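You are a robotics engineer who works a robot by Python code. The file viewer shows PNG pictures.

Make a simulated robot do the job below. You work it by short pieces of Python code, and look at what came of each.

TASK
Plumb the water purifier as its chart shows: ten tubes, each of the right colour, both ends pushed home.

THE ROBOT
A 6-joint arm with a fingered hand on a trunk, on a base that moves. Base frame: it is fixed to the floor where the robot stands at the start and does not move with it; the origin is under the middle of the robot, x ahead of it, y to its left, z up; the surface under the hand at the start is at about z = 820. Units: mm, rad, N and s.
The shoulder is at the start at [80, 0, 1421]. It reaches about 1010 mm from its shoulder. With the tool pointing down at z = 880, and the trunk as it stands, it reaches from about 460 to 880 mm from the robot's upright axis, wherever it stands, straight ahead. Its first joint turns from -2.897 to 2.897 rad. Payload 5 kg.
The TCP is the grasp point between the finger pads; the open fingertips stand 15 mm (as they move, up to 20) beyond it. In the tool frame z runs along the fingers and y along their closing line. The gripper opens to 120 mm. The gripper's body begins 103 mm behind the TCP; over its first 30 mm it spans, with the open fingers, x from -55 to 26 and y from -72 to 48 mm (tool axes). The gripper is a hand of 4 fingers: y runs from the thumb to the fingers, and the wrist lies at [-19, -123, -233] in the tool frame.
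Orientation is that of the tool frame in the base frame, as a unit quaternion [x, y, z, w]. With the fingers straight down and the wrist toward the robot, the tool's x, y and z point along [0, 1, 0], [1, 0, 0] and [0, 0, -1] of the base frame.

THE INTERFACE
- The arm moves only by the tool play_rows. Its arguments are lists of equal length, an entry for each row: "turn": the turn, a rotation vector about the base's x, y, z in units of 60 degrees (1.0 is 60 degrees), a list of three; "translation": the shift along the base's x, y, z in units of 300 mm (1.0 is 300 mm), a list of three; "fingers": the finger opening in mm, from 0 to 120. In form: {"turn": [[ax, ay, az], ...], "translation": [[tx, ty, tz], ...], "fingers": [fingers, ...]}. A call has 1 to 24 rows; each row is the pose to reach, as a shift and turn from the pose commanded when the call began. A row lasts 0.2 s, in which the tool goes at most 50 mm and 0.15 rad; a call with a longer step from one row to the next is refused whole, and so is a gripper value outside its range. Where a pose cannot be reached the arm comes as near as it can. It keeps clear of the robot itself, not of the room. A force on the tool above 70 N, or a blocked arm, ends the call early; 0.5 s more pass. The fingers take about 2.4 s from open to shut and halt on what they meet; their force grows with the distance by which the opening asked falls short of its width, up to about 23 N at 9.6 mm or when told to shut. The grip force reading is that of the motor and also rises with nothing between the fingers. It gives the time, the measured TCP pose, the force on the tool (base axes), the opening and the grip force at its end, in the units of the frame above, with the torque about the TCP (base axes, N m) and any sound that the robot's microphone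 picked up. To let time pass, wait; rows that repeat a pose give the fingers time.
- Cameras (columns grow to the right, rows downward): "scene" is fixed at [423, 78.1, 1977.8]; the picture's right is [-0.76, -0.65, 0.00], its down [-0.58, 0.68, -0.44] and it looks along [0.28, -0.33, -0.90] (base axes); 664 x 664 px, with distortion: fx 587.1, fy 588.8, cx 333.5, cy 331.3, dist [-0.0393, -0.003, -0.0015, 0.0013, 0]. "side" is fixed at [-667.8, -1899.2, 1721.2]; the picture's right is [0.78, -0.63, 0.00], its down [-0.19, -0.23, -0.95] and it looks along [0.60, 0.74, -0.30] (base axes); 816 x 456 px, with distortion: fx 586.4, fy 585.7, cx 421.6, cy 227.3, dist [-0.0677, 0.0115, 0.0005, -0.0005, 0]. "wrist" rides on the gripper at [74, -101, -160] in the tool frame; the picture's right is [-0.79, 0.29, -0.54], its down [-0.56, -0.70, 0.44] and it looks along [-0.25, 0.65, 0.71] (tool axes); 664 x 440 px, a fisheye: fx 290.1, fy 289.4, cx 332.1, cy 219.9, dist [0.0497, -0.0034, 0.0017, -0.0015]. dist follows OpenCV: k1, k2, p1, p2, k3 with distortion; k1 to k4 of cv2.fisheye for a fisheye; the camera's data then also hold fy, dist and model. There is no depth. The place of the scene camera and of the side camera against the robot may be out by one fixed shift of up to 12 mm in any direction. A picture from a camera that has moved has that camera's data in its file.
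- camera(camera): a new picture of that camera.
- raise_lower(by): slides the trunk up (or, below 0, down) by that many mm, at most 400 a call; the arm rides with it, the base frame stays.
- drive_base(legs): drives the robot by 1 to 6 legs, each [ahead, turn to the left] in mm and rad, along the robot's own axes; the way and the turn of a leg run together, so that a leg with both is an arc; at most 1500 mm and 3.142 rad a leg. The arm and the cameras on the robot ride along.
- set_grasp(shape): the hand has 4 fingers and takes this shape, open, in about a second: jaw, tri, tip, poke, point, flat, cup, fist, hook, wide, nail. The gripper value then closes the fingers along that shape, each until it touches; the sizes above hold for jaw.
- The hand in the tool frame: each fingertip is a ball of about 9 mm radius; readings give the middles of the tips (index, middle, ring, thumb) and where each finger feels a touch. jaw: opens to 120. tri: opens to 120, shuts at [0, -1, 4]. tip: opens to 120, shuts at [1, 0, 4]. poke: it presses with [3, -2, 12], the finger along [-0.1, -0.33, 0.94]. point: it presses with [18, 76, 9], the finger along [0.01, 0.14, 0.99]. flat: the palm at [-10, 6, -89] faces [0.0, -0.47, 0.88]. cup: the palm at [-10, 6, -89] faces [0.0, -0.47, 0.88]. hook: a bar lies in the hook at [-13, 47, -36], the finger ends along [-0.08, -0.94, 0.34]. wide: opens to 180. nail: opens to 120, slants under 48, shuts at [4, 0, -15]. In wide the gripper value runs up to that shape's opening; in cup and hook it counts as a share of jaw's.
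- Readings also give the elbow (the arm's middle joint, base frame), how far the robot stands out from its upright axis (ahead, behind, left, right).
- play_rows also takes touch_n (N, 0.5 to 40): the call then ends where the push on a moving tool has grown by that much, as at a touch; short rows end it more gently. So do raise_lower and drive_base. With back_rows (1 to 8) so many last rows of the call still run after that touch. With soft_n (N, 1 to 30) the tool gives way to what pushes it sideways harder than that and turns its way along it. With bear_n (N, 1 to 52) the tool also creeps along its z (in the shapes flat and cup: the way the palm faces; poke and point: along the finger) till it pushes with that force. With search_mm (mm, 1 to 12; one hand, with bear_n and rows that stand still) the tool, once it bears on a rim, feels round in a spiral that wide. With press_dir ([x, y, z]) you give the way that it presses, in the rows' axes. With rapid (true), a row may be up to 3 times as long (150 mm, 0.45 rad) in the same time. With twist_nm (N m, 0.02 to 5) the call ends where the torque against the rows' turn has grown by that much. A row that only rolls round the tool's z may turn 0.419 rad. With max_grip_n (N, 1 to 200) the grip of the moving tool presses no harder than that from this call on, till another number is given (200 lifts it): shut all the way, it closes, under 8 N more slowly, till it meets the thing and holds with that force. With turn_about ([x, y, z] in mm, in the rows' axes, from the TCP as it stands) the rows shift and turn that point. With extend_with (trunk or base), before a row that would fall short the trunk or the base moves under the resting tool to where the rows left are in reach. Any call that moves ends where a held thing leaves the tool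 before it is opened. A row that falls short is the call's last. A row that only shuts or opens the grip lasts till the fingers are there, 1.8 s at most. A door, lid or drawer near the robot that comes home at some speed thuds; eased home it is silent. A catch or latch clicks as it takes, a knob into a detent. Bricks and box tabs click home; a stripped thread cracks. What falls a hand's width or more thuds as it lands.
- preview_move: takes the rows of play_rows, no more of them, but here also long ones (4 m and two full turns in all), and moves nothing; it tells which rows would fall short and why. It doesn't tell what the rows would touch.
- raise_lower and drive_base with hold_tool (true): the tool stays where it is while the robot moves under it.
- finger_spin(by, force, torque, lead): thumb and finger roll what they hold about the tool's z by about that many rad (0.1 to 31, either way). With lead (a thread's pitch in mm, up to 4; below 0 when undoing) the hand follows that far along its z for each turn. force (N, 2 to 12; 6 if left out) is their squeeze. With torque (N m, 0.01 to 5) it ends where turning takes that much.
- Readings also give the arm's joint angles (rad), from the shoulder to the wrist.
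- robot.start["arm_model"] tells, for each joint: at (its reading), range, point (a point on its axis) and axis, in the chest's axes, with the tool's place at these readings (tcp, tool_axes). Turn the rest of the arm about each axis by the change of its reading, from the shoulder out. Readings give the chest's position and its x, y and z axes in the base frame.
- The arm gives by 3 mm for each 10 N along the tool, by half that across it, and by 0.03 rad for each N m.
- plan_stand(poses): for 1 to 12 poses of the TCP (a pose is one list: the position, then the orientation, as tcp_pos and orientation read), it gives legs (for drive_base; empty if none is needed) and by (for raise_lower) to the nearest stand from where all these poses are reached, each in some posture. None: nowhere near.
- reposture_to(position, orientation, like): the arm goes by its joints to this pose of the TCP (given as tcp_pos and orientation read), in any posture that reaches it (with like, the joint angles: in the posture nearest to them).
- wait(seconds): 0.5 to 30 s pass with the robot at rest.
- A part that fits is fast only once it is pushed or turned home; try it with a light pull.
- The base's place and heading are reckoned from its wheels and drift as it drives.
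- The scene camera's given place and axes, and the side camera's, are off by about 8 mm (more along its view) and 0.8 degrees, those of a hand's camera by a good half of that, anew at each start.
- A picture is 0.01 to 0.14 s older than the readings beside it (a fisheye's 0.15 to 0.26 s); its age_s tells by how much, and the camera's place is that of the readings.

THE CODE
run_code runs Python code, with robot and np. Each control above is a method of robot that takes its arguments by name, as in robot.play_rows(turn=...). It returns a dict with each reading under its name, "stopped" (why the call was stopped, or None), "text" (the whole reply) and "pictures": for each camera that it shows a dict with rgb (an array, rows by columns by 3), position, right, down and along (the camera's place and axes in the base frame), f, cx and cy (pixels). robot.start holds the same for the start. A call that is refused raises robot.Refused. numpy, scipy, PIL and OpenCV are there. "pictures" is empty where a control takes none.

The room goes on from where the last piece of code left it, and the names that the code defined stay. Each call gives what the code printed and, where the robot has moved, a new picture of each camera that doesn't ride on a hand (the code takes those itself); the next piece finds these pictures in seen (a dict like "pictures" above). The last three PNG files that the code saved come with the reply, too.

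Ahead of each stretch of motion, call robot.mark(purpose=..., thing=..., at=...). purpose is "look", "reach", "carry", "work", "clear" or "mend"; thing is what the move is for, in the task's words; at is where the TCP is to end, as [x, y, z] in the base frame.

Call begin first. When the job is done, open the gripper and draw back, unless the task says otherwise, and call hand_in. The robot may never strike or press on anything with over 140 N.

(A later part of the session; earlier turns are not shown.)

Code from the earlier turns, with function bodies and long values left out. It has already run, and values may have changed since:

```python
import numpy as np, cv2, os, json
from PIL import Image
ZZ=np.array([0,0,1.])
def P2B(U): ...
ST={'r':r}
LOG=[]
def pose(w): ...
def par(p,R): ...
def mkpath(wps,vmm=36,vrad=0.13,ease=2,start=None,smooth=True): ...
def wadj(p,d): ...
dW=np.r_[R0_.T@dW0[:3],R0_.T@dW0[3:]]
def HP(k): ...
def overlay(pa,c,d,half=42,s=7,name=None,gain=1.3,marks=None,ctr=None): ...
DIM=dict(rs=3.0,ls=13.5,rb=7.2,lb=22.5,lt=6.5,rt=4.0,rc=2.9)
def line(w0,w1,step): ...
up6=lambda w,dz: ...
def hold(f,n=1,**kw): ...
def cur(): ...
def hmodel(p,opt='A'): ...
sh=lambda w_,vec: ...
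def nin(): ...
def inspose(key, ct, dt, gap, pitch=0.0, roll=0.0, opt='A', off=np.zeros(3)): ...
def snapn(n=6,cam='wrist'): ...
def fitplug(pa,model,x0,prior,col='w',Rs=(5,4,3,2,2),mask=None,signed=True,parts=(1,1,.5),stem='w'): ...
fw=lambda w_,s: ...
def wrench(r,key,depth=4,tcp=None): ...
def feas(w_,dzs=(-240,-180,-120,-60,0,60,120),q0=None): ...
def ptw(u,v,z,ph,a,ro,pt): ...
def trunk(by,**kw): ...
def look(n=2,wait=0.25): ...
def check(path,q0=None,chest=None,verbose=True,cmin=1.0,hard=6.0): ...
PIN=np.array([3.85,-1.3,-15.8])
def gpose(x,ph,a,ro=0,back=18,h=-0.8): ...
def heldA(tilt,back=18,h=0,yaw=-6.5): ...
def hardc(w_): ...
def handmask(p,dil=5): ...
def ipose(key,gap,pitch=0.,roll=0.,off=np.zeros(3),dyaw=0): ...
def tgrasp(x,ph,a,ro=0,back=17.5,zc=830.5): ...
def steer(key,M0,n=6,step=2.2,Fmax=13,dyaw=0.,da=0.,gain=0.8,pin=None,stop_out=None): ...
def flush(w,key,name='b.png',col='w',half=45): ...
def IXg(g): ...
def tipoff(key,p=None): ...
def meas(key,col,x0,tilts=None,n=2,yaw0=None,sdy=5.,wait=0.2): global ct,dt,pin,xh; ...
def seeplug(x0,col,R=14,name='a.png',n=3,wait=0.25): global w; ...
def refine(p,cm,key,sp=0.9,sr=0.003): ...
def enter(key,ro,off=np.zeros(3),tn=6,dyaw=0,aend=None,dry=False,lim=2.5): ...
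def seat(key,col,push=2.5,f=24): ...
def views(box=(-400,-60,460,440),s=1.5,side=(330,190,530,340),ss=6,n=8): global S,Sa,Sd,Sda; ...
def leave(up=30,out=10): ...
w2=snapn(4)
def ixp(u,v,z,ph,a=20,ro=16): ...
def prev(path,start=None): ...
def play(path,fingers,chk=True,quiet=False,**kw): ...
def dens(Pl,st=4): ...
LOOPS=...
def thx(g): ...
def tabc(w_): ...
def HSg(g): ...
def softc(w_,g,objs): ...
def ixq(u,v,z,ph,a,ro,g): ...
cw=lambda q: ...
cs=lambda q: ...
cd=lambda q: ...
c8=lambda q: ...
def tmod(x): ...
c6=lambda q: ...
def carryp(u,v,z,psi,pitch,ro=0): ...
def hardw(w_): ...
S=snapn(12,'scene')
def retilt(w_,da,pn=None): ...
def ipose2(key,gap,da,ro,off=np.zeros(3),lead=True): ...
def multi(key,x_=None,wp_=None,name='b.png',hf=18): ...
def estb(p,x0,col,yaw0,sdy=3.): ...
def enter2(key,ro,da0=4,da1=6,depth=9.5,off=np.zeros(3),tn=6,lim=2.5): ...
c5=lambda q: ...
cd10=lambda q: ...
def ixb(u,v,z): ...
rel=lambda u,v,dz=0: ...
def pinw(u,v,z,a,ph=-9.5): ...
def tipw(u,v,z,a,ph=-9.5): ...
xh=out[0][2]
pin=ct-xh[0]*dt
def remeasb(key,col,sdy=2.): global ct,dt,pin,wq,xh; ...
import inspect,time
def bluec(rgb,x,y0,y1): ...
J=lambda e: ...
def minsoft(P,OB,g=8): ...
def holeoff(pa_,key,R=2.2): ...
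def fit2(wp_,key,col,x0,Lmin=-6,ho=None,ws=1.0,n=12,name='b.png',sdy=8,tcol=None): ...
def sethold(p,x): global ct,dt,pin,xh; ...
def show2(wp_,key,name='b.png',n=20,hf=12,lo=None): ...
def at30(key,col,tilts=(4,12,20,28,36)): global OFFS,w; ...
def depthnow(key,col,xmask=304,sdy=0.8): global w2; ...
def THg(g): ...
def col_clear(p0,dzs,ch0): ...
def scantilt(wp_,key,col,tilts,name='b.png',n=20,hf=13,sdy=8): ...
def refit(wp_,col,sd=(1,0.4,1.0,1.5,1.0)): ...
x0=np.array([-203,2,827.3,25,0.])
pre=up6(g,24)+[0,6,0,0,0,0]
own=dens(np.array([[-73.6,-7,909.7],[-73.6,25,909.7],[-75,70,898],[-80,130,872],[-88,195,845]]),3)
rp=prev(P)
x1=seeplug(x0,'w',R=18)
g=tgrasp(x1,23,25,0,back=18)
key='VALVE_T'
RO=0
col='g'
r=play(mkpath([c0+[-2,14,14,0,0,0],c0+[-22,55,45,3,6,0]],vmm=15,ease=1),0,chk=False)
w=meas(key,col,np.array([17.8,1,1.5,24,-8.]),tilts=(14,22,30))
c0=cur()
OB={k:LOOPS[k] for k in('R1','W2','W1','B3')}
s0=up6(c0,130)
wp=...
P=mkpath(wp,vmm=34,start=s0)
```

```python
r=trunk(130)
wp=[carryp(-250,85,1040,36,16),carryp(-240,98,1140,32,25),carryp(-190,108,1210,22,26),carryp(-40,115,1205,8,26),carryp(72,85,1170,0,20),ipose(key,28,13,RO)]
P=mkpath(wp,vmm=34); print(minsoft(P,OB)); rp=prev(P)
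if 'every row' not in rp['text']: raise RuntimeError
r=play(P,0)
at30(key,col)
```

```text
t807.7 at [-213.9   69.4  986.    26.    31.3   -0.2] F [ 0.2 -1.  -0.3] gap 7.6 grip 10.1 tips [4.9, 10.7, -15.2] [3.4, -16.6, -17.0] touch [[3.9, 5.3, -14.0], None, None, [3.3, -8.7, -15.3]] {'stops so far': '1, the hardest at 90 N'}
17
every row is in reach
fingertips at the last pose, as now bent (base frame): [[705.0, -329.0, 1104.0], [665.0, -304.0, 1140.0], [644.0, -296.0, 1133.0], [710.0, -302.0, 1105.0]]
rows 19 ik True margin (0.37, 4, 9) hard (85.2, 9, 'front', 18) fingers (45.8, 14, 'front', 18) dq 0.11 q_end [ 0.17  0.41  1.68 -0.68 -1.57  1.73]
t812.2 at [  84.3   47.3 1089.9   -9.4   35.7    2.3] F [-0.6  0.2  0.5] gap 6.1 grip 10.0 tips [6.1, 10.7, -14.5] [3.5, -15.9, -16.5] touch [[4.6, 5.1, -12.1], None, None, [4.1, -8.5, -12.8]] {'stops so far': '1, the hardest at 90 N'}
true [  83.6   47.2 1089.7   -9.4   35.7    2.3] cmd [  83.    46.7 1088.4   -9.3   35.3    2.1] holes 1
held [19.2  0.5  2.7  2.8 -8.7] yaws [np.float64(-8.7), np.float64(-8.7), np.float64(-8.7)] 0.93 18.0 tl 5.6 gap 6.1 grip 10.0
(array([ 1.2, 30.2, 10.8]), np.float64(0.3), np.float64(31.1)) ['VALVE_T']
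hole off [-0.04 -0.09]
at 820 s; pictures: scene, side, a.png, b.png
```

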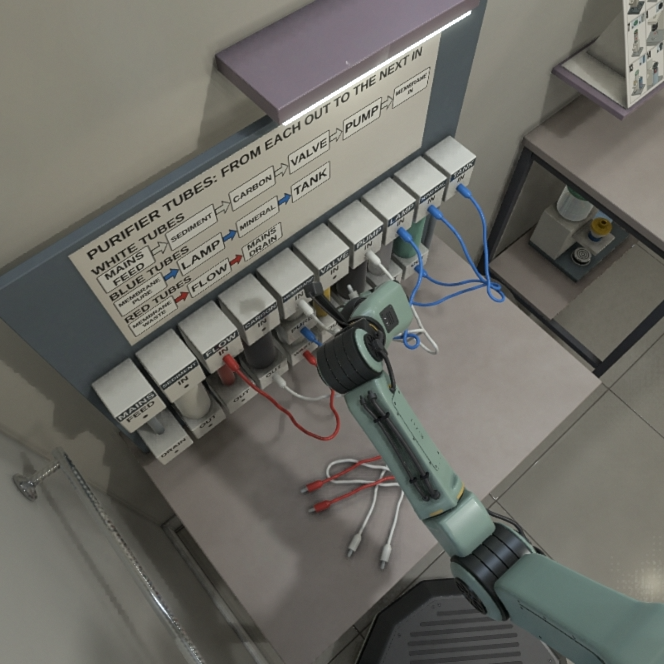

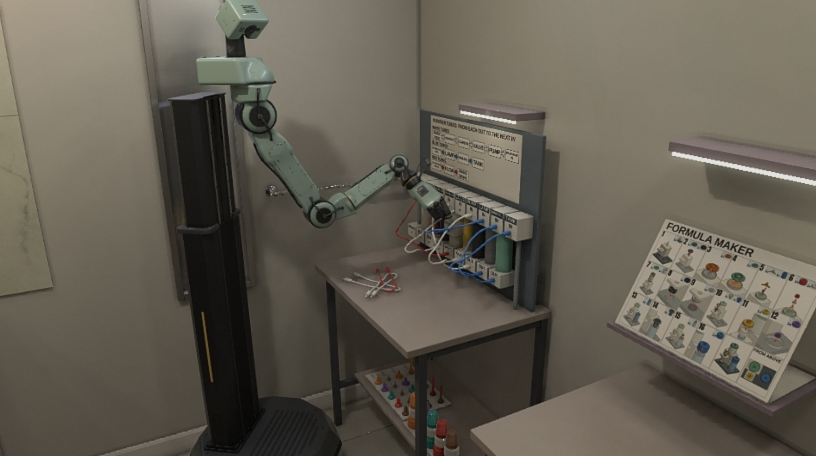

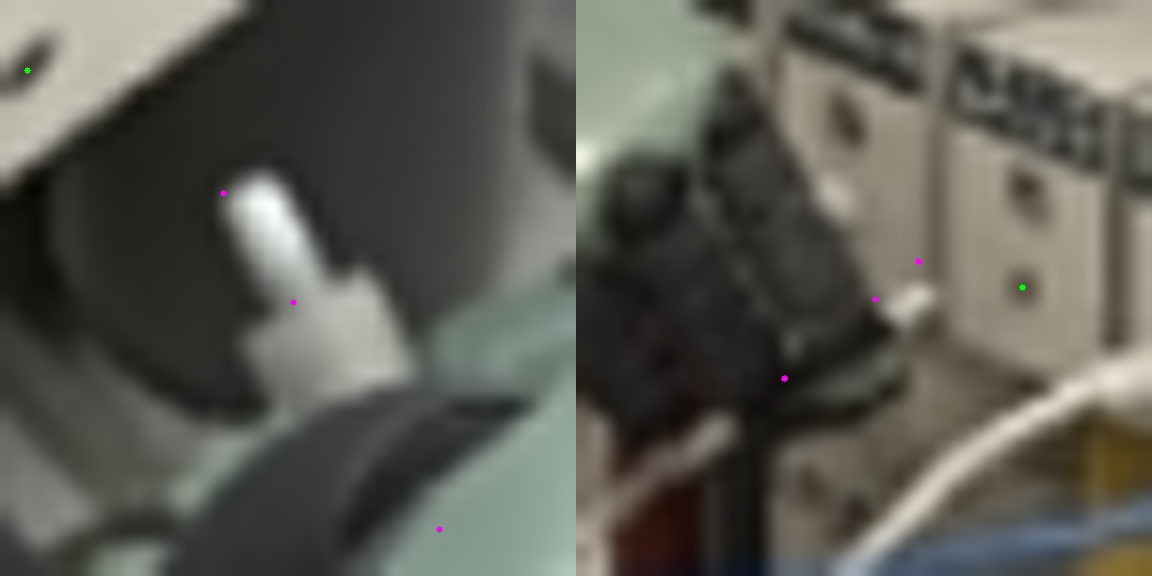

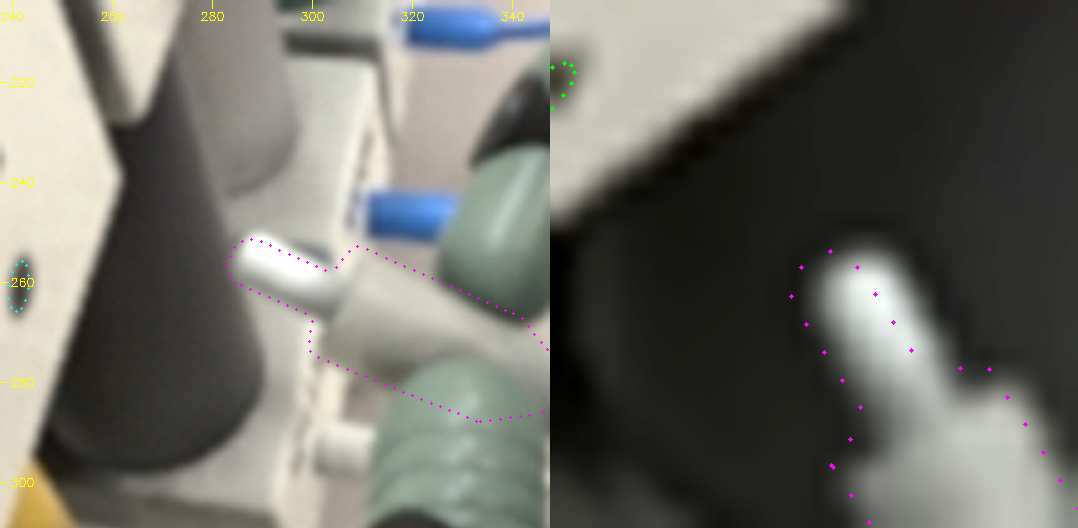

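```python
wq=snapn(2); ST['cmd']=refine(wq,cur(),key)
for t0 in (10,20):
    xj=fit2(wq,key,col,[18.5,0.5,2.8,t0,-8+(t0-3)*0.5],Lmin=-9,ho=np.zeros(2),n=6,tcol='w')
sethold(wq,xj); print(tipoff(key),wq['r']['finger_gap'],wq['r']['grasp_force']); multi(key,name='a.png')
```

```text
refined [  83.5   47.3 1089.7   -9.4   35.7    2.3] chain [  83.6   47.2 1089.7   -9.4   35.7    2.3] holes ['VALVE_T']
joint [18.1  0.2  4.2  9.7 -1.4] hole off [0. 0.] [(0.79, 21), (0.33, 19)]
joint [18.1  0.3  4.2  9.2 -1.8] hole off [0. 0.] [(0.8, 21), (0.35, 19)]
(array([ 5. , 29.2,  5.6]), np.float64(7.5), np.float64(25.5)) 6.1 10.0
at 822 s; pictures: b.png, a.png
```

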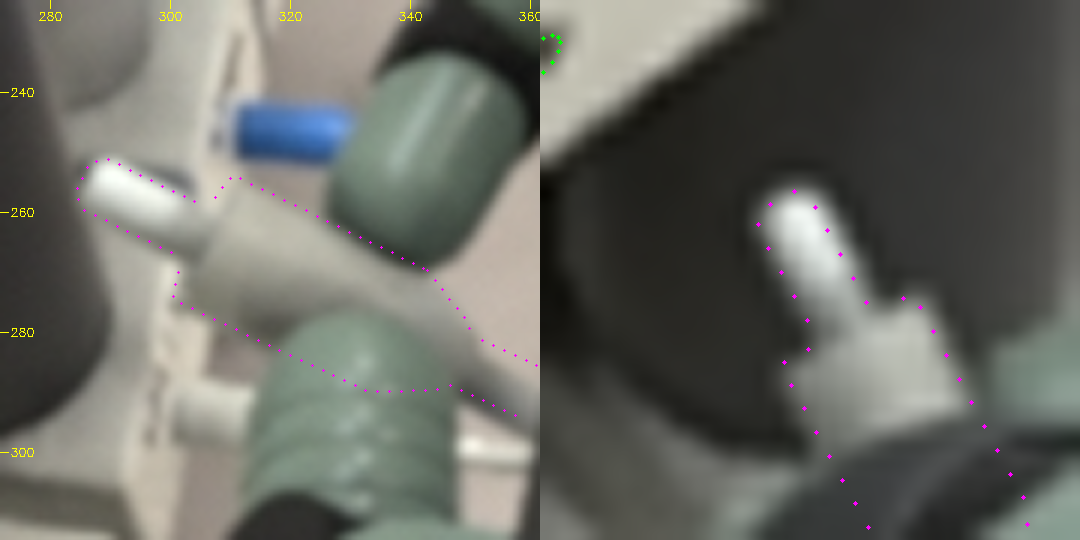

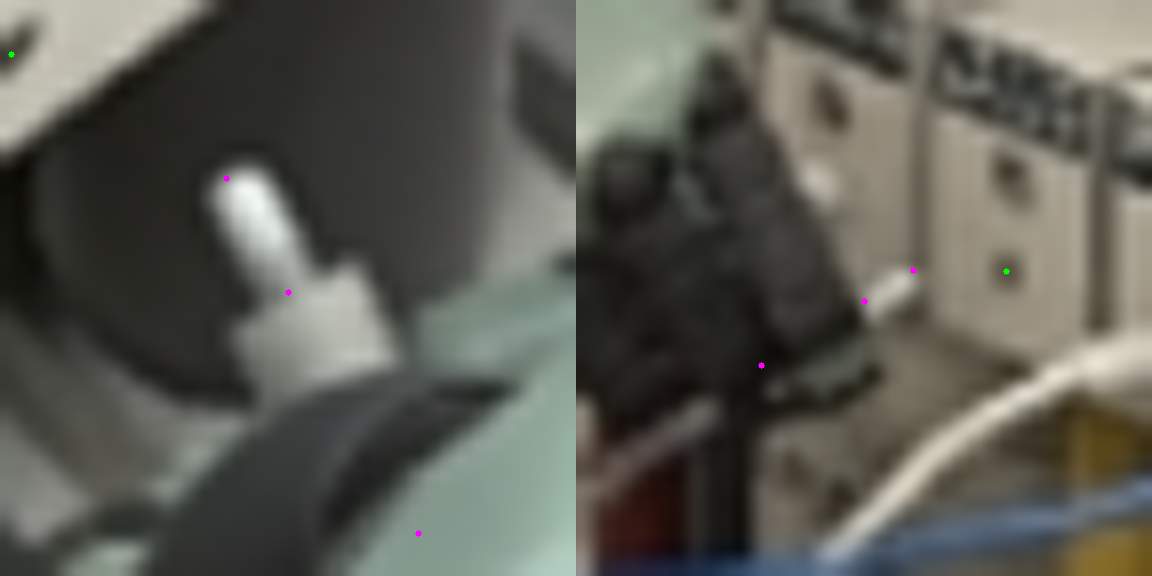

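```python
sethold(wq,[18.1,0.4,4.5,10.5,-1.0]); x30=xh.copy()
def diffit(pa_,pb_,x0,col):
    o=[]
    for p in (pa_,pb_):
        x,inf=fitplug(wadj(p,dW),hmodel(p),x0,lambda x:1.5*(x-x0)/np.array([1.0,0.3,1.0,20,0.5]),col=col,stem='g',mask=handmask(p,3),Rs=(3,2,2),parts=(.8,1,0)); print(x.round(1),inf['rms'],inf['W']); o.append(x)
    return x0+o[1]-o[0]
w30=wq
a1=ipose(key,10,5,RO,off=-1.8*ZZ); P=mkpath([a1],vmm=12,vrad=0.1,ease=1)
r=play(P,0,quiet=True)
M0=np.mean([wrench(l,key)[1] for l in LOG[-2:]],0)
time.sleep(0.2); wq=snapn(2); ST['cmd']=refine(wq,cur(),key)
sethold(wq,diffit(w30,wq,x30,col)); print(xh.round(1),tipoff(key)); show2(wq,key,n=6); multi(key,name='a.png')
```

```text
t823.4 at [  82.5   33.6 1093.2   -1.1   15.6    0.5] F [-0.5  0.7 -0.6] gap 5.7 grip 10.6 tips [6.1, 10.7, -14.5] [3.5, -16.1, -15.8] touch [[3.2, 4.4, -9.8], None, None, [3.0, -10.0, -12.1]] {'stops so far': '1, the hardest at 90 N'}
refined [  82.2   34.6 1092.4   -1.2   15.6    0.3] chain [  82.4   35.4 1093.7   -1.1   15.5    0.1] holes []
[18.2  0.4  4.6 11.4 -1. ] 0.76 21.0
[17.7  0.4  4.5  8.6 -1. ] 0.52 39.0
[17.6  0.4  4.4  7.7 -1. ] (array([-0.3,  9.7, -1.6]), np.float64(0.1), np.float64(8.0))
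hole off [-2.17 -1.48]
at 823 s; pictures: scene, side, b.png, a.png
```

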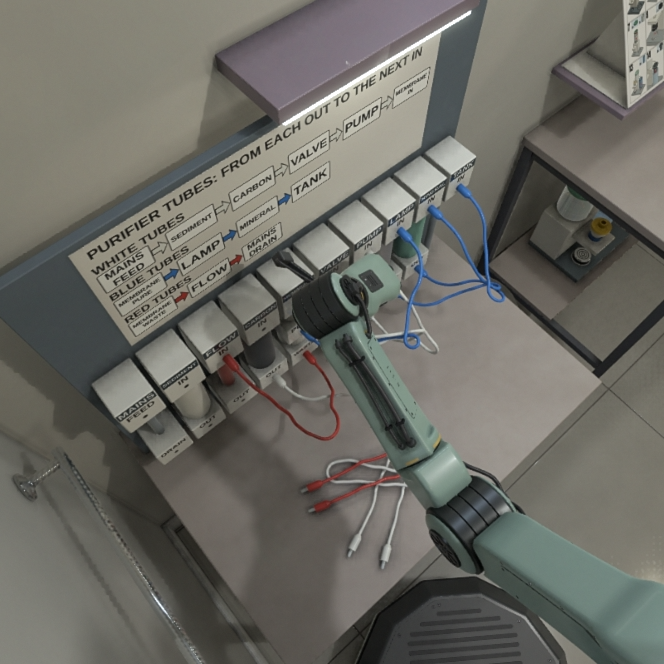

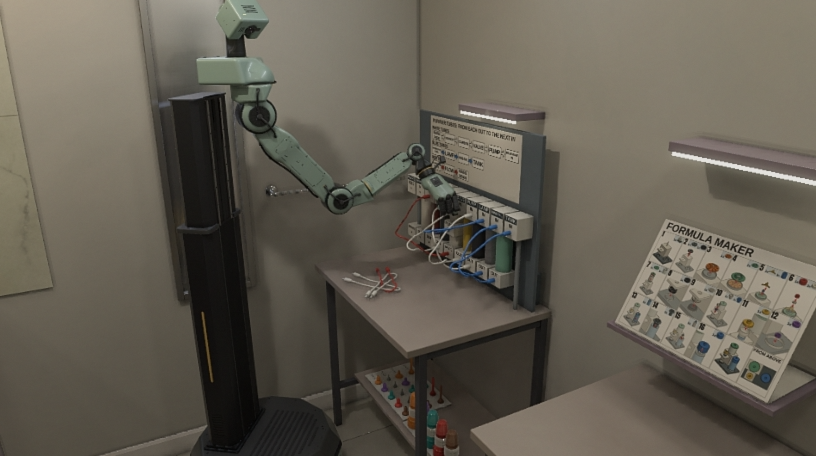

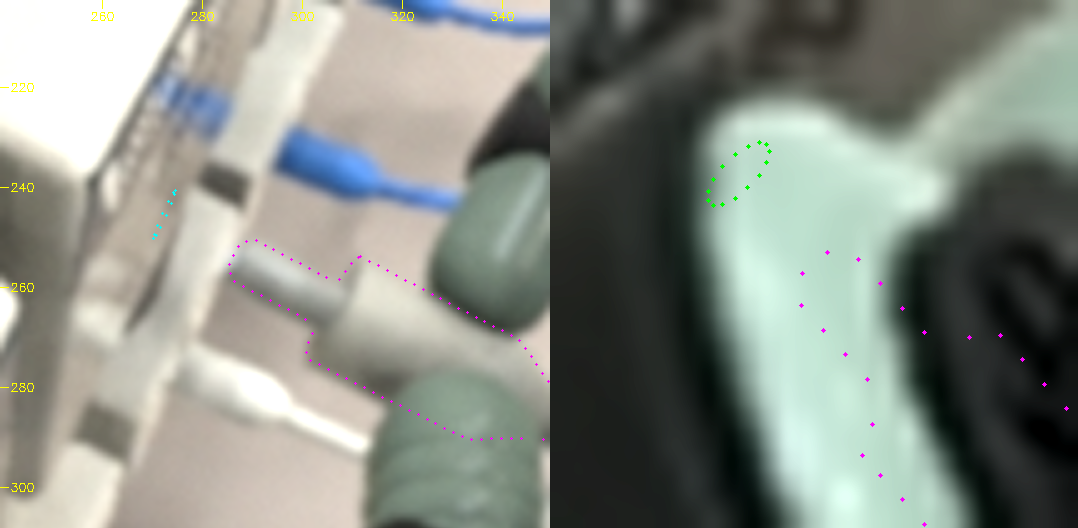

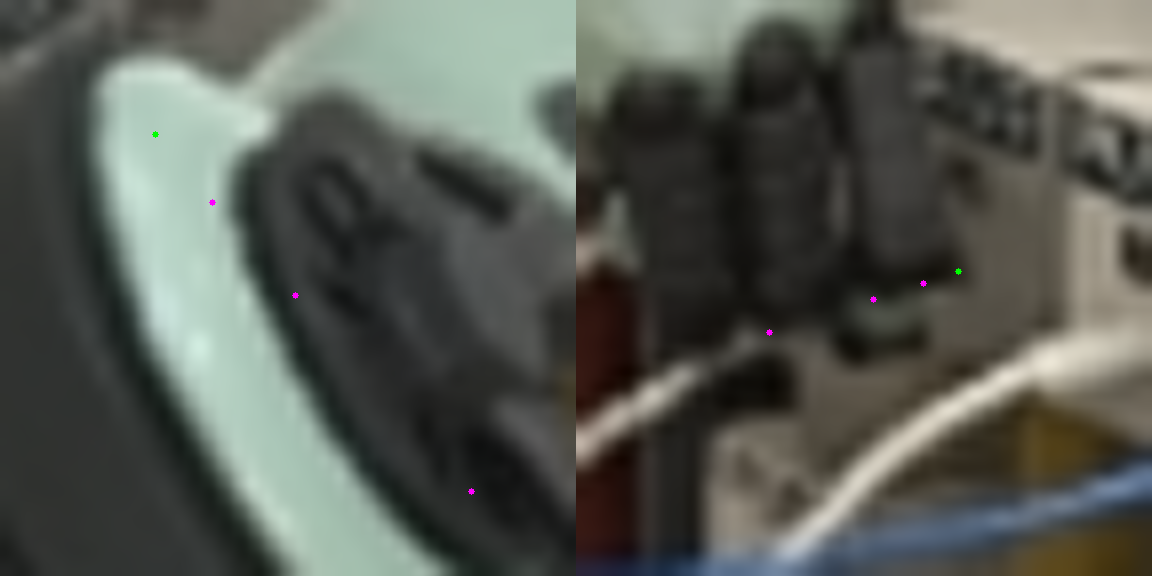

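```python
sethold(wq,[17.7,0.4,4.5,8.5,-1.0]); print(tipoff(key)); PE=3.0
dep=enter(key,RO,tn=3.5,off=-0.3*ZZ)
xn=depthnow(key,col,303)
```

```text
(array([-0.3,  9.6, -2.2]), np.float64(0.1), np.float64(7.1))
t826.4 at [  83.1   20.  1098.1   -1.5   11.7    0. ] F [2.1 0.5 0. ] gap 4.5 grip 19.0 tips [7.9, 9.3, -14.5] [3.5, -16.1, -15.8] touch [[7.2, 4.0, -7.7], None, None, [2.8, -9.0, -9.4]] STOP stopped in row 12: the force on the tool changed by as much as was asked; the commanded pose now lies on the r {'stops so far': '1, the hardest at 90 N'}
F [-0.5 -2.1  0. ] M [-1.5 17.  38.5] out 24.7 depth 6.8
true [  83.7   20.8 1097.5   -1.4   11.8   -0.2] cmd [  83.1   20.  1098.1   -1.5   11.7    0. ] holes 0
held [16.2  0.3  5.6  8.5 -1. ] 0.63 19.0 tip [ 0.4 -4.7 -0.4] 0.2 3.3
at 826 s; pictures: scene, side, b.png
```

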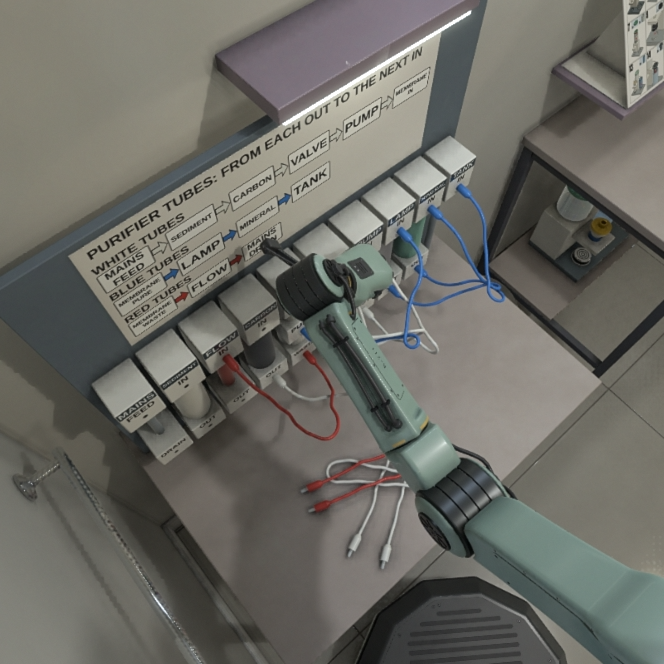

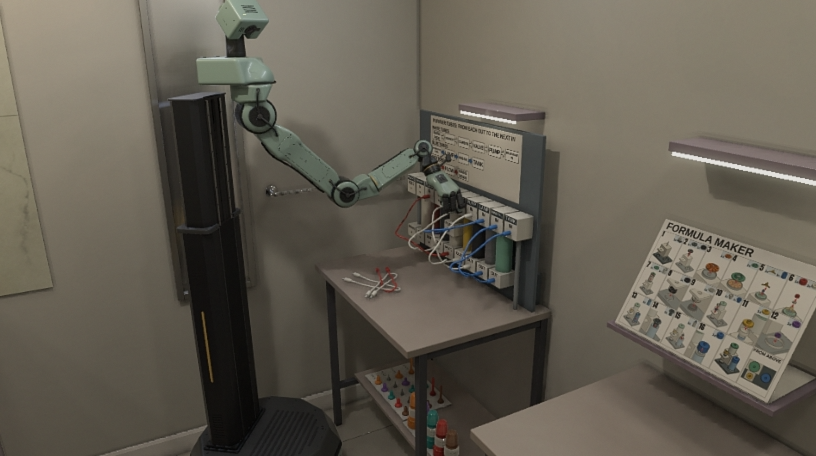

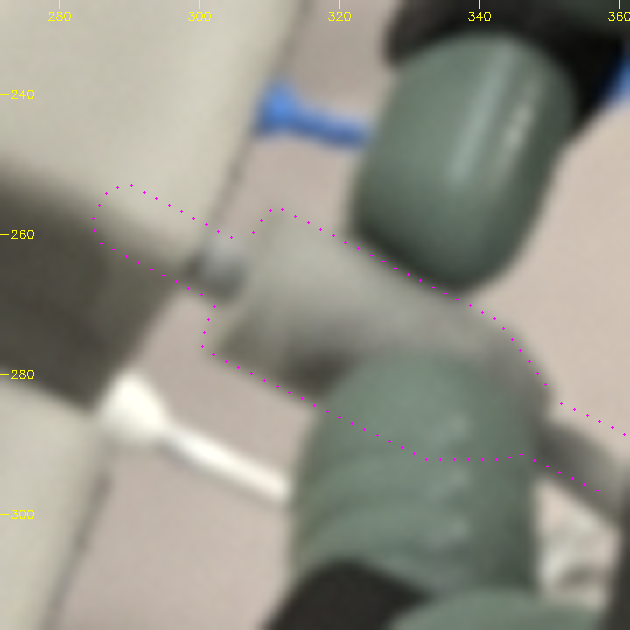

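```python
sethold(w2,xn)
r=steer(key,M0,n=9,step=2.4,Fmax=17,pin=pin,stop_out=11.0)
print(r.get('touch'),hardc(cur()))
if r.get('heard'):
    seat(key,'w'); w=look(); flush(w,key,'a.png',col='g')
else: xn=depthnow(key,col,320)
views((-400,-20,470,440),1.55,side=(320,200,470,310),ss=7,n=10)
```

```text
t827.1 du 0.5 dz 0.2 s 2.4 -> F [-3.4  1.8 -0.4] M [ 11.5 -19.   28.5] out 26.3 gap 4.7 grip 18.6 tl -0 
t827.9 du 0.4 dz -0.3 s 2.4 -> F [-3.5  2.2  0.3] M [-15.5   0.   42.5] out 24.7 gap 3.9 grip 23.1 tl 3 
t828.5 du 0.5 dz 0.0 s 2.4 -> F [-8.4  2.4  1.8] M [-24.5  52.   -7.5] out 24.1 gap 4.2 grip 22.2 tl 3 
t829.0 du -0.1 dz 0.7 s 2.4 -> F [-10.2   1.   -0.9] M [  0.5 -37.   63.5] out 22.6 gap 4.2 grip 22.6 tl 3 
t829.5 du 0.8 dz -0.5 s 2.4 -> F [-11.   1.   2.] M [-19.5  45.   17.5] out 21.3 gap 4.3 grip 22.6 tl 3 
t829.9 du 0.2 dz 0.6 s 2.4 -> F [-13.4   2.1   0.5] M [-4.5 44.   6.5] out 18.4 gap 4.4 grip 23.0 tl 8 
t830.4 du 0.1 dz 0.6 s 1.8 -> F [-13.5   2.7   1. ] M [ -23.5   38.  -113.5] out 15.7 gap 4.1 grip 22.6 tl 9 
t831.0 du -1.2 dz 0.5 s 1.8 -> F [-9.3  3.8 -0.6] M [-63.5   0.   20.5] out 12.0 gap 4.1 grip 23.3 tl 3 
t831.5 du 0.3 dz 0.0 s 2.4 -> F [-12.4   0.3  -0.6] M [-48.5   3.  -32.5] out 9.5 gap 4.3 grip 22.5 tl 6 snap
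[[7.6, 4.0, -8.2], None, None, [3.4, -9.8, -8.1]] 11.096352788279312
t832.0 at [  84.2    4.7 1100.    -1.7   11.4    0. ] F [-1.2 15.2 -1.2] gap 4.3 grip 23.2 tips [7.0, 10.0, -13.6] [4.4, -15.9, -15.9] touch [[7.3, 3.7, -7.4], None, None, [2.8, -9.6, -7.6]] {'stops so far': '1, the hardest at 90 N'}
t832.8 at [  84.7    7.5 1100.    -1.4   11.8    0. ] F [-1.9 -7.3 -0.5] gap 4.4 grip 23.0 tips [7.0, 10.0, -13.6] [6.2, -15.6, -15.9] touch [[11.4, 4.0, -6.7], None, None, [5.9, -10.0, -7.9]] {'stops so far': '1, the hardest at 90 N'}
t833.4 at [  85.1    7.1 1102.    -1.4   11.5    0. ] F [-0.5  0.8  1.5] gap 5.5 grip 0.0 tips [6.9, 10.8, -13.9] [6.6, -18.2, -15.8] touch [[6.2, 2.8, -10.3], None, None, [4.6, -10.5, -11.2]] {'stops so far': '1, the hardest at 90 N'}
t834.1 at [  86.     7.4 1099.3   -1.4   11.5    0. ] F [-0.5  0.4  0.2] mean [-0.1 -0.   0.4] gap 25.4 grip 0.1 tips [3.8, 21.2, -15.2] [3.4, -24.8, -16.4] {'stops so far': '1, the hardest at 90 N'}
VALVE_T pushed -15.2 pulled 7.3 out at pull 11.3
true [  85.     8.2 1098.8   -1.4   11.7   -0.3] cmd [  84.4    7.5 1099.8   -1.5   11.7    0. ] holes 0
VALVE_T shoulder stands out by 0.1 [-0.1  0.1 -0.1 -0.5  0.3] 0.59 22.0
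at 834 s; pictures: scene, side, a.png, b.png, c.png
```

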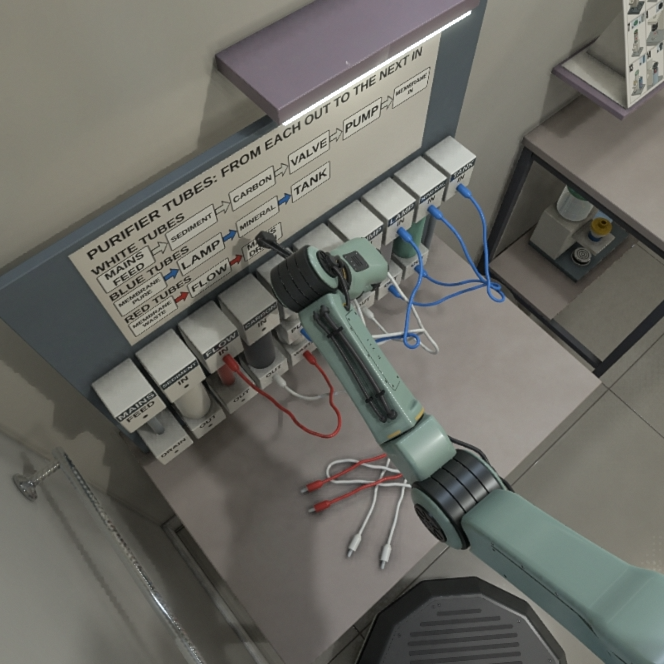

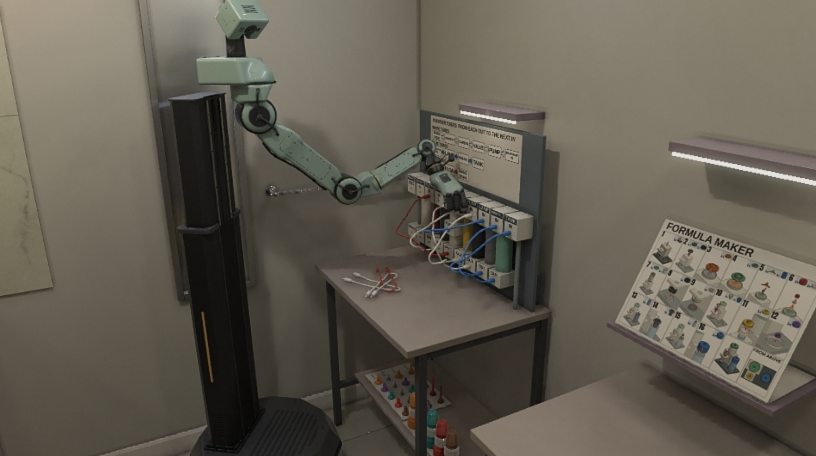

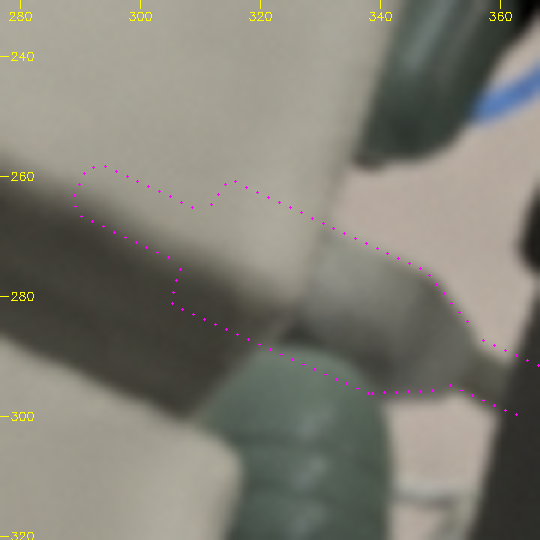

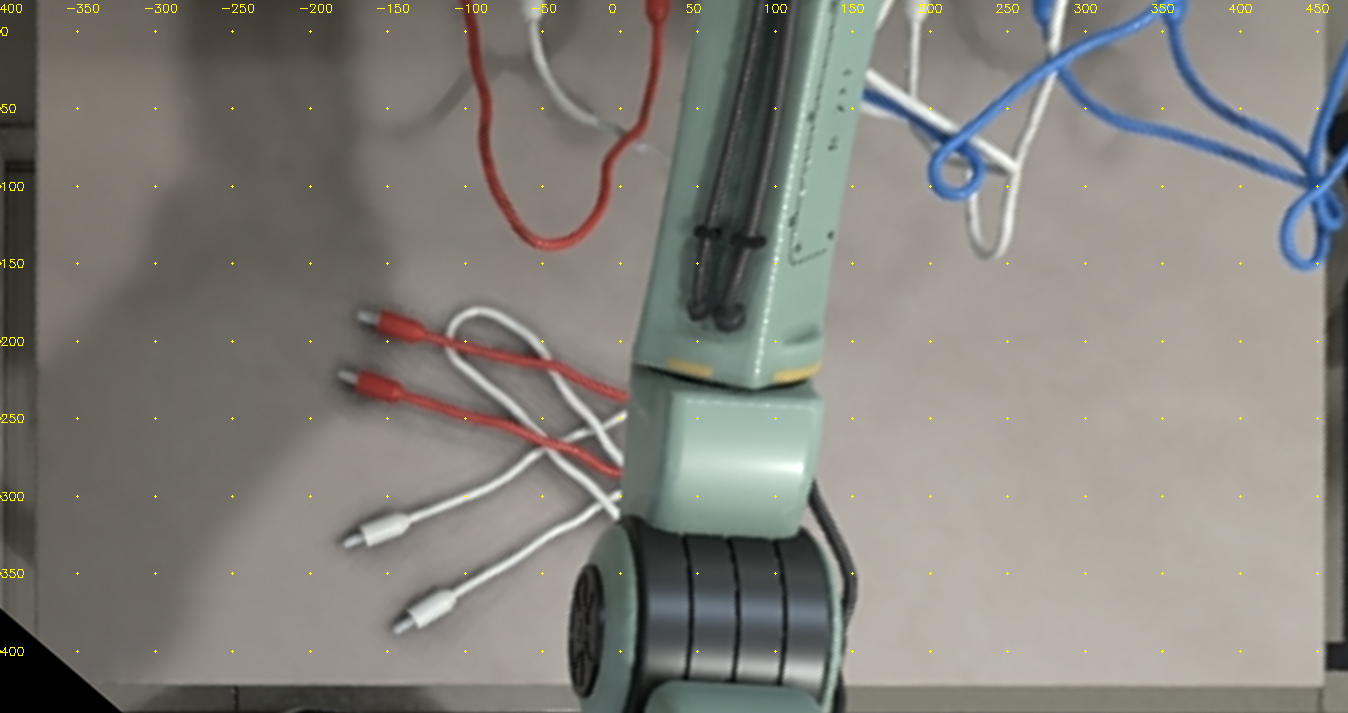

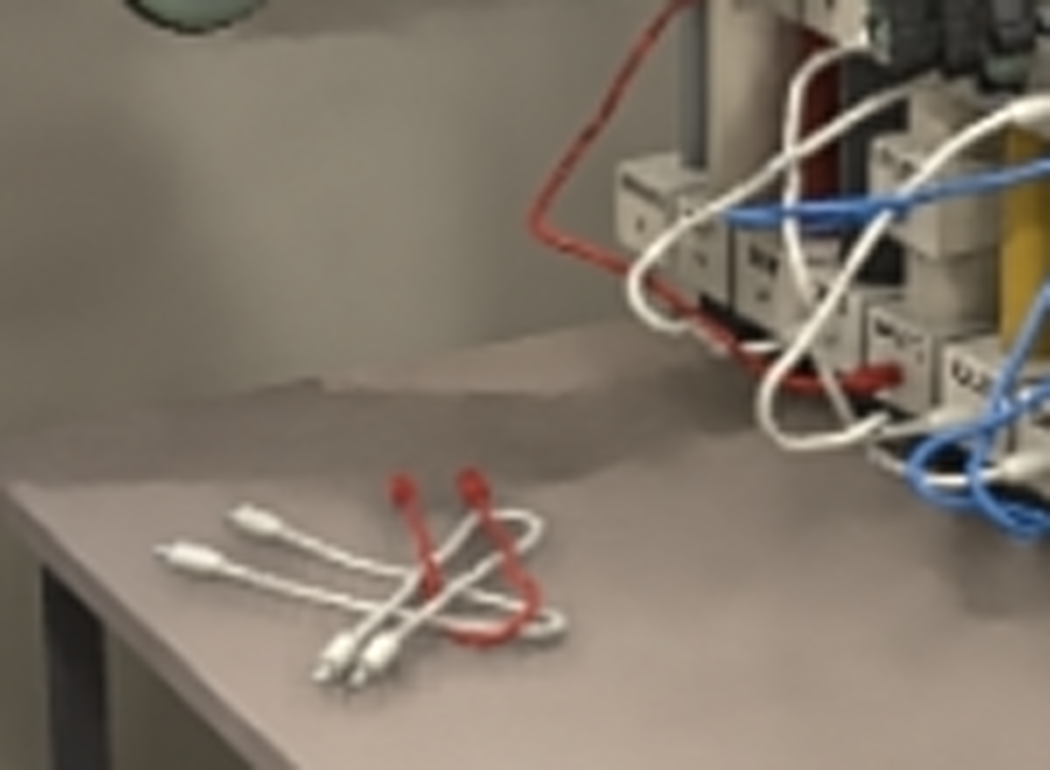

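```python
ST['cmd']=w['true'].copy()
LOOPS['W5']=dens(np.array([[-74,0,910],[-70,50,905],[-30,110,925],[20,160,960],[35,175,1000],[55,130,1055],[75,60,1100],[80,0,1110]],float),3)
print(LOOPS['B'][::10].round(0))
for uv in ((300,310),(340,330),(370,300)):
  for ph in (-50,-70,-85):
    g=ptw(*uv,830.5,ph,26,0,PIN); print(uv,ph,feas(g,dzs=(-58,0,72)),minsoft([g,up6(g,40)],LOOPS,30))
for uvp in ((35,315,60),(35,315,90),(90,352,60),(200,360,40),(320,320,30),(320,320,0)):
    p=ixp(uvp[0],uvp[1],836,uvp[2],8,18); print(uvp,feas(p,dzs=(0,72)),minsoft([p],LOOPS,70))
```

```text
[[ 311.   30. 1105.]
 [ 320.   59. 1081.]
 [ 330.   88. 1057.]
 [ 339.  117. 1032.]
 [ 346.  136. 1004.]
 [ 354.  156.  972.]
 [ 356.  165.  946.]
 [ 336.  140.  923.]
 [ 317.  117.  905.]
 [ 287.   91.  905.]
 [ 258.   66.  905.]
 [ 238.   39.  906.]
 [ 249.   22.  908.]
 [ 288.   27.  906.]
 [ 315.   41.  908.]
 [ 327.   77.  920.]
 [ 340.  113.  932.]
 [ 352.  148.  943.]
 [ 362.  162.  959.]
 [ 367.  136.  988.]
 [ 372.  109. 1017.]
 [ 377.   83. 1047.]
 [ 383.   56. 1076.]
 [ 388.   30. 1105.]]
(300, 310) -50  -58:m0.35j4c39q7=2.0 0:m0.47j4c39q7=2.1 72:m0.63j4c39q7=2.2 64
(300, 310) -70  -58:m0.13j4c39q7=2.3 0:m0.26j4c39q7=2.4 72:m0.43j4c39q7=2.6 8
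(300, 310) -85  -58:m0.01j4c39q7=2.5 0:m0.14j4c39q7=2.6 72:m0.18j5c39q7=2.8 -28
(340, 330) -50  -58:m0.42j4c39q7=1.9 0:m0.54j4c39q7=2.0 72:m0.70j4c39q7=2.2 79
(340, 330) -70  -58:m0.20j4c39q7=2.2 0:m0.32j4c39q7=2.3 72:m0.49j4c39q7=2.5 26
(340, 330) -85  -58:m0.06j4c39q7=2.5 0:m0.20j4c39q7=2.6 72:m0.23j5c39q7=2.8 5
(370, 300) -50  -58:m0.46j4c39q7=1.9 0:m0.58j4c39q7=2.0 72:m0.75j4c39q7=2.2 54
(370, 300) -70  -58:m0.25j4c39q7=2.3 0:m0.38j4c39q7=2.4 72:m0.43j5c39q7=2.6 13
(370, 300) -85  -58:m0.14j4c39q7=2.5 0:m0.29j4c39q7=2.6 72:-- 16
(35, 315, 60)  0:m0.39j4c86q7=0.2 72:m0.61j2c86q7=0.2 126
(35, 315, 90)  0:m0.29j4c86q7=-0.4 72:m0.49j4c86q7=-0.4 120
(90, 352, 60)  0:m0.37j4c86q7=0.0 72:m0.59j4c86q7=-0.0 166
(200, 360, 40)  0:m0.38j4c86q7=0.2 72:m0.60j4c86q7=0.1 172
(320, 320, 30)  0:m0.44j4c86q7=0.2 72:m0.64j4c86q7=0.2 130
(320, 320, 0)  0:m0.40j4c86q7=0.8 72:m0.60j4c86q7=0.9 112
at 834 s; pictures: none, as the robot has not moved
```

```python
import inspect,time
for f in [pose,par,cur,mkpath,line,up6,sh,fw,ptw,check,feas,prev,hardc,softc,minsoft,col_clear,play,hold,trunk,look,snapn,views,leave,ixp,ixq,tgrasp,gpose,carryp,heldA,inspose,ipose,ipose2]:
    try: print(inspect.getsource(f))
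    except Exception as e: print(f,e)
print(ST['cmd'] and np.round(par(ST['cmd']),1) if False else ST)
```

```text
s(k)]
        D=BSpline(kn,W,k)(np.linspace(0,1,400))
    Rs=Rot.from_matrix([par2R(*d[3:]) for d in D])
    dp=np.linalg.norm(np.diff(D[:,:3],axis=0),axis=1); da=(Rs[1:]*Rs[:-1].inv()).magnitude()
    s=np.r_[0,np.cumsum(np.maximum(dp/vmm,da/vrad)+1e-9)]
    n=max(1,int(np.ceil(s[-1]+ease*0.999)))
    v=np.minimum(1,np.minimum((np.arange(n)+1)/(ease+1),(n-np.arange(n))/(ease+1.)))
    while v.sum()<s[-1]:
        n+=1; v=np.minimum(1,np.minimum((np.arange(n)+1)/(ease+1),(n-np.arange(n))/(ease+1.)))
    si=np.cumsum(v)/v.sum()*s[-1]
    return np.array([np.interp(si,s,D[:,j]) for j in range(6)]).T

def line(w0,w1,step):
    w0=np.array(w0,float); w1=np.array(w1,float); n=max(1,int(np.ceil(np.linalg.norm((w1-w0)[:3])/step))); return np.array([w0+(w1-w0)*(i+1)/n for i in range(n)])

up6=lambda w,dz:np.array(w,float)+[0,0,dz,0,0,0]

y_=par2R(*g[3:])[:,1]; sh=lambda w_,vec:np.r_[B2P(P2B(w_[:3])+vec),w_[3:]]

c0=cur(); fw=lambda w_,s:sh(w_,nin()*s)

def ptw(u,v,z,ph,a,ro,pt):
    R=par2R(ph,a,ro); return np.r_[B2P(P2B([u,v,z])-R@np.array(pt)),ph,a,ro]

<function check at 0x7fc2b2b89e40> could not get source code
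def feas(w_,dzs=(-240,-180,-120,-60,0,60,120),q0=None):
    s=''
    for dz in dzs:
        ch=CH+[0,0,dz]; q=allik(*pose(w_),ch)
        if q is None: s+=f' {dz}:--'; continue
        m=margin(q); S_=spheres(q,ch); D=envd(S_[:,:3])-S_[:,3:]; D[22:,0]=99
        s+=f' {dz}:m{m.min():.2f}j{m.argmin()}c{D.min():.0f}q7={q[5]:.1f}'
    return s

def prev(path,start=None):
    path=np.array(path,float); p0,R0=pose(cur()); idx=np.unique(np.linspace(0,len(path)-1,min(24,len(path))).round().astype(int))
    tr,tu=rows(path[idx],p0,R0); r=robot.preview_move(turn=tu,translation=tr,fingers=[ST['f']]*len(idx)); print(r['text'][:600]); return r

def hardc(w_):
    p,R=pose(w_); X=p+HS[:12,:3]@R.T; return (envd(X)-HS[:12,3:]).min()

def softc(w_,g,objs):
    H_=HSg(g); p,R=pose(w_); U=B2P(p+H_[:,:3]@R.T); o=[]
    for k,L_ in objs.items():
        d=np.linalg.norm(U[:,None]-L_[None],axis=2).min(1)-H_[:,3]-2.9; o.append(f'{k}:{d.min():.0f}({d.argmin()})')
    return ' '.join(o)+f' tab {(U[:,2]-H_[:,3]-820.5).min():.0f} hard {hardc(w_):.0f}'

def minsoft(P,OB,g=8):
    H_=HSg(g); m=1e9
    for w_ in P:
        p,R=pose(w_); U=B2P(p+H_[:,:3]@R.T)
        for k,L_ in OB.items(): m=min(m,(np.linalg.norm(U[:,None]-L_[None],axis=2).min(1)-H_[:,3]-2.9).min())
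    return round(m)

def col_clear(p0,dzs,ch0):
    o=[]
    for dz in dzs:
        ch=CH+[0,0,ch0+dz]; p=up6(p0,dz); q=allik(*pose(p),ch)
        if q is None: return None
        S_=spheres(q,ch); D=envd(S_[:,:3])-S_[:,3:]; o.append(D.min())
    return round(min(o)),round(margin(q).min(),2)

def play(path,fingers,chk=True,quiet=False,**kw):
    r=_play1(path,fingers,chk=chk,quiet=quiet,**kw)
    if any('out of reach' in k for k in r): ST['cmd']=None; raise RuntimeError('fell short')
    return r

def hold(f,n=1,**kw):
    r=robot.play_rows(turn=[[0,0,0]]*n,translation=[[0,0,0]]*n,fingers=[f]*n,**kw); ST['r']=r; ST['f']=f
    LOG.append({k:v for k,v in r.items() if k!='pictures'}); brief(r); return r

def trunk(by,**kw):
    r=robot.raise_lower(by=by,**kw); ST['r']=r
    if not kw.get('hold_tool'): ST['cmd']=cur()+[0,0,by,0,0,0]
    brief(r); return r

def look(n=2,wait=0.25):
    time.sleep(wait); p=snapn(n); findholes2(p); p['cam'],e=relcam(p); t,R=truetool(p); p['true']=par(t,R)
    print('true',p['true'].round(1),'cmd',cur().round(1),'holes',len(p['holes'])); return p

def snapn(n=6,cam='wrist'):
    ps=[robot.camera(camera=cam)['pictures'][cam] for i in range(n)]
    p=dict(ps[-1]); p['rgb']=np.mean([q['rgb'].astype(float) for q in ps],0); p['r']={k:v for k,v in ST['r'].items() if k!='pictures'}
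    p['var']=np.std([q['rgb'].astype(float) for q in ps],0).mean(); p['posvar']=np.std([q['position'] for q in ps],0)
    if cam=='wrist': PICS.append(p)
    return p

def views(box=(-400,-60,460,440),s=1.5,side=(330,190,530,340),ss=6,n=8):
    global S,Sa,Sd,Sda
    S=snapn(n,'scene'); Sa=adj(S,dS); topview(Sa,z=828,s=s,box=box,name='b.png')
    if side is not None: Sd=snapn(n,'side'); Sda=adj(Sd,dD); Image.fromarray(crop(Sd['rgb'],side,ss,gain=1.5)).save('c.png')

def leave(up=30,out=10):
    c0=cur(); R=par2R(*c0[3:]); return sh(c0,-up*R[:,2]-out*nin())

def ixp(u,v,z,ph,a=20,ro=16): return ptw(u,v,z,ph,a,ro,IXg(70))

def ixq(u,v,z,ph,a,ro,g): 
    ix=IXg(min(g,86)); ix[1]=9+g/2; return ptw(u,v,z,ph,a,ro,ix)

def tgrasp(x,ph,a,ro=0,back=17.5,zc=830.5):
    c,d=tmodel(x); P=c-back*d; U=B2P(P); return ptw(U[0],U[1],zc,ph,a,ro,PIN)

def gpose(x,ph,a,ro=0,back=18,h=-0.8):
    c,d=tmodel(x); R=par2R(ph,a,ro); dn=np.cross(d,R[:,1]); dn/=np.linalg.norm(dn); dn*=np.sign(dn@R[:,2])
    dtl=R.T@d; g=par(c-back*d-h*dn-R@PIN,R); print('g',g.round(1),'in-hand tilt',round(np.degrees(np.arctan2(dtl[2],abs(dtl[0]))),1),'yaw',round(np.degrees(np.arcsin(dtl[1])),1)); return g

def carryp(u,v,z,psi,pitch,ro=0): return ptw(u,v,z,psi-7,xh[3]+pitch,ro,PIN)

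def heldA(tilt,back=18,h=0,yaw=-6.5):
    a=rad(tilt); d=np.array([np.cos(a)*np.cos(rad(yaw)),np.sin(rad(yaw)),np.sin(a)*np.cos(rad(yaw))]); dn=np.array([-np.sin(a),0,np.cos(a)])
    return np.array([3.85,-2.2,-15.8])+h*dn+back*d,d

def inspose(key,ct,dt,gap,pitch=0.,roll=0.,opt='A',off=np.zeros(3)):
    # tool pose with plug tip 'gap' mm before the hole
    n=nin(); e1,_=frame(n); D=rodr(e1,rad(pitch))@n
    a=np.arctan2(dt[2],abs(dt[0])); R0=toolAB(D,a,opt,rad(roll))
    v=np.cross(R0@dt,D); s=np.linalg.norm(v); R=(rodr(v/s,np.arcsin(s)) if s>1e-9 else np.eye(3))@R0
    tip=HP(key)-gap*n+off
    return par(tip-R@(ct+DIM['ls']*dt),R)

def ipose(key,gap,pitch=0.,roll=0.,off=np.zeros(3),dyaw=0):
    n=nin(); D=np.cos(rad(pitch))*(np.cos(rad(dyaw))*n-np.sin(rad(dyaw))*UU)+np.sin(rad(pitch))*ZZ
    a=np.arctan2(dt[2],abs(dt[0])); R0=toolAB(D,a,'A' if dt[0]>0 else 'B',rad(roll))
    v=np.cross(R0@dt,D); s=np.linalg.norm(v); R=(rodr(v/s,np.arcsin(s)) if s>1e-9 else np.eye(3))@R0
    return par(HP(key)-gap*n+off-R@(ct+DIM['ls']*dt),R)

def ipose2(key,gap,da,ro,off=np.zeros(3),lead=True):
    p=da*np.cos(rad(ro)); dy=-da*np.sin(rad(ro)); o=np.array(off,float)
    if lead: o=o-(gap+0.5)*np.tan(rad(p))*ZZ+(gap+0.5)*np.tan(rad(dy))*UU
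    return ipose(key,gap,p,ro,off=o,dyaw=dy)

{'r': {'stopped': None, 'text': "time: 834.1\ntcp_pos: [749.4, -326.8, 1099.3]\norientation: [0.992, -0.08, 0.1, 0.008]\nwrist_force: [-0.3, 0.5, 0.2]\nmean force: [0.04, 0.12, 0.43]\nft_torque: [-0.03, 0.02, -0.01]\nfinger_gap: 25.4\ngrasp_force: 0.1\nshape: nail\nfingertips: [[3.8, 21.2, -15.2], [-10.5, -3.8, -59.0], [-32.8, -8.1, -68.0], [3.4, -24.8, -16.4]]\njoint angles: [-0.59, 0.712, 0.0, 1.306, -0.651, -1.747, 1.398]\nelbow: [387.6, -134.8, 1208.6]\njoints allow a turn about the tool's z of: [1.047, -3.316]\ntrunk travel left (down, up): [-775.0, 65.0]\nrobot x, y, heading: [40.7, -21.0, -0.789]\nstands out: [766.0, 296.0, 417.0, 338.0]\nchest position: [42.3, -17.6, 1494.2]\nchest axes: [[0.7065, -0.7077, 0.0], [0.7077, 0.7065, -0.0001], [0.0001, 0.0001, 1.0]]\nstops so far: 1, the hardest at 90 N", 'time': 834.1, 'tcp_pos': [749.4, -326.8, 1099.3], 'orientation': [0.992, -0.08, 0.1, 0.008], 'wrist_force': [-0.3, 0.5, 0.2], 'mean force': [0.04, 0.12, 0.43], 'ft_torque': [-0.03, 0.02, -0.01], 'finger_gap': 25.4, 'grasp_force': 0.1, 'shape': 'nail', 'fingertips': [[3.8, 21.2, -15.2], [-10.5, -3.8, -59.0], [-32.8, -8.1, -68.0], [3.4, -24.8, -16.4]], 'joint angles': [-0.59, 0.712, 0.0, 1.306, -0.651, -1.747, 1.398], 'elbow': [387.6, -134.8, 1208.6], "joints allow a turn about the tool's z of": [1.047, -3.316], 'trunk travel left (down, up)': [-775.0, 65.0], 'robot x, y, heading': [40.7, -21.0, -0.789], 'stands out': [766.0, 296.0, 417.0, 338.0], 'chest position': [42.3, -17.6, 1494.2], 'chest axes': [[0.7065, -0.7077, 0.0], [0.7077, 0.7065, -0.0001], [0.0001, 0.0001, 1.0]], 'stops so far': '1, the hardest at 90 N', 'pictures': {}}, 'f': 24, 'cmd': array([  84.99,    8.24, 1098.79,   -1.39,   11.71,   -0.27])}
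at 834 s; pictures: none, as the robot has not moved
```

```python
print(DIM,PIN,IXg(70),THg(70),IXg(24),THg(24))
views((-400,-60,460,440),s=1.5)
Image.fromarray(np.clip(S['rgb'],0,255).astype(np.uint8)).resize((1328,1328),Image.BICUBIC).save('a.png')
```

```text
{'rs': 2.85, 'ls': 13.8, 'rb': 7.1, 'lb': 22.5, 'lt': 6.5, 'rt': 4.0, 'rc': 2.9} [  3.85  -1.3  -15.8 ] [ 0.3 44.   3. ] [ -0.4 -44.8   1.7] [  3.8  21.  -14.8] [  3.1 -21.8 -16.1]
at 834 s; pictures: b.png, c.png, a.png
```

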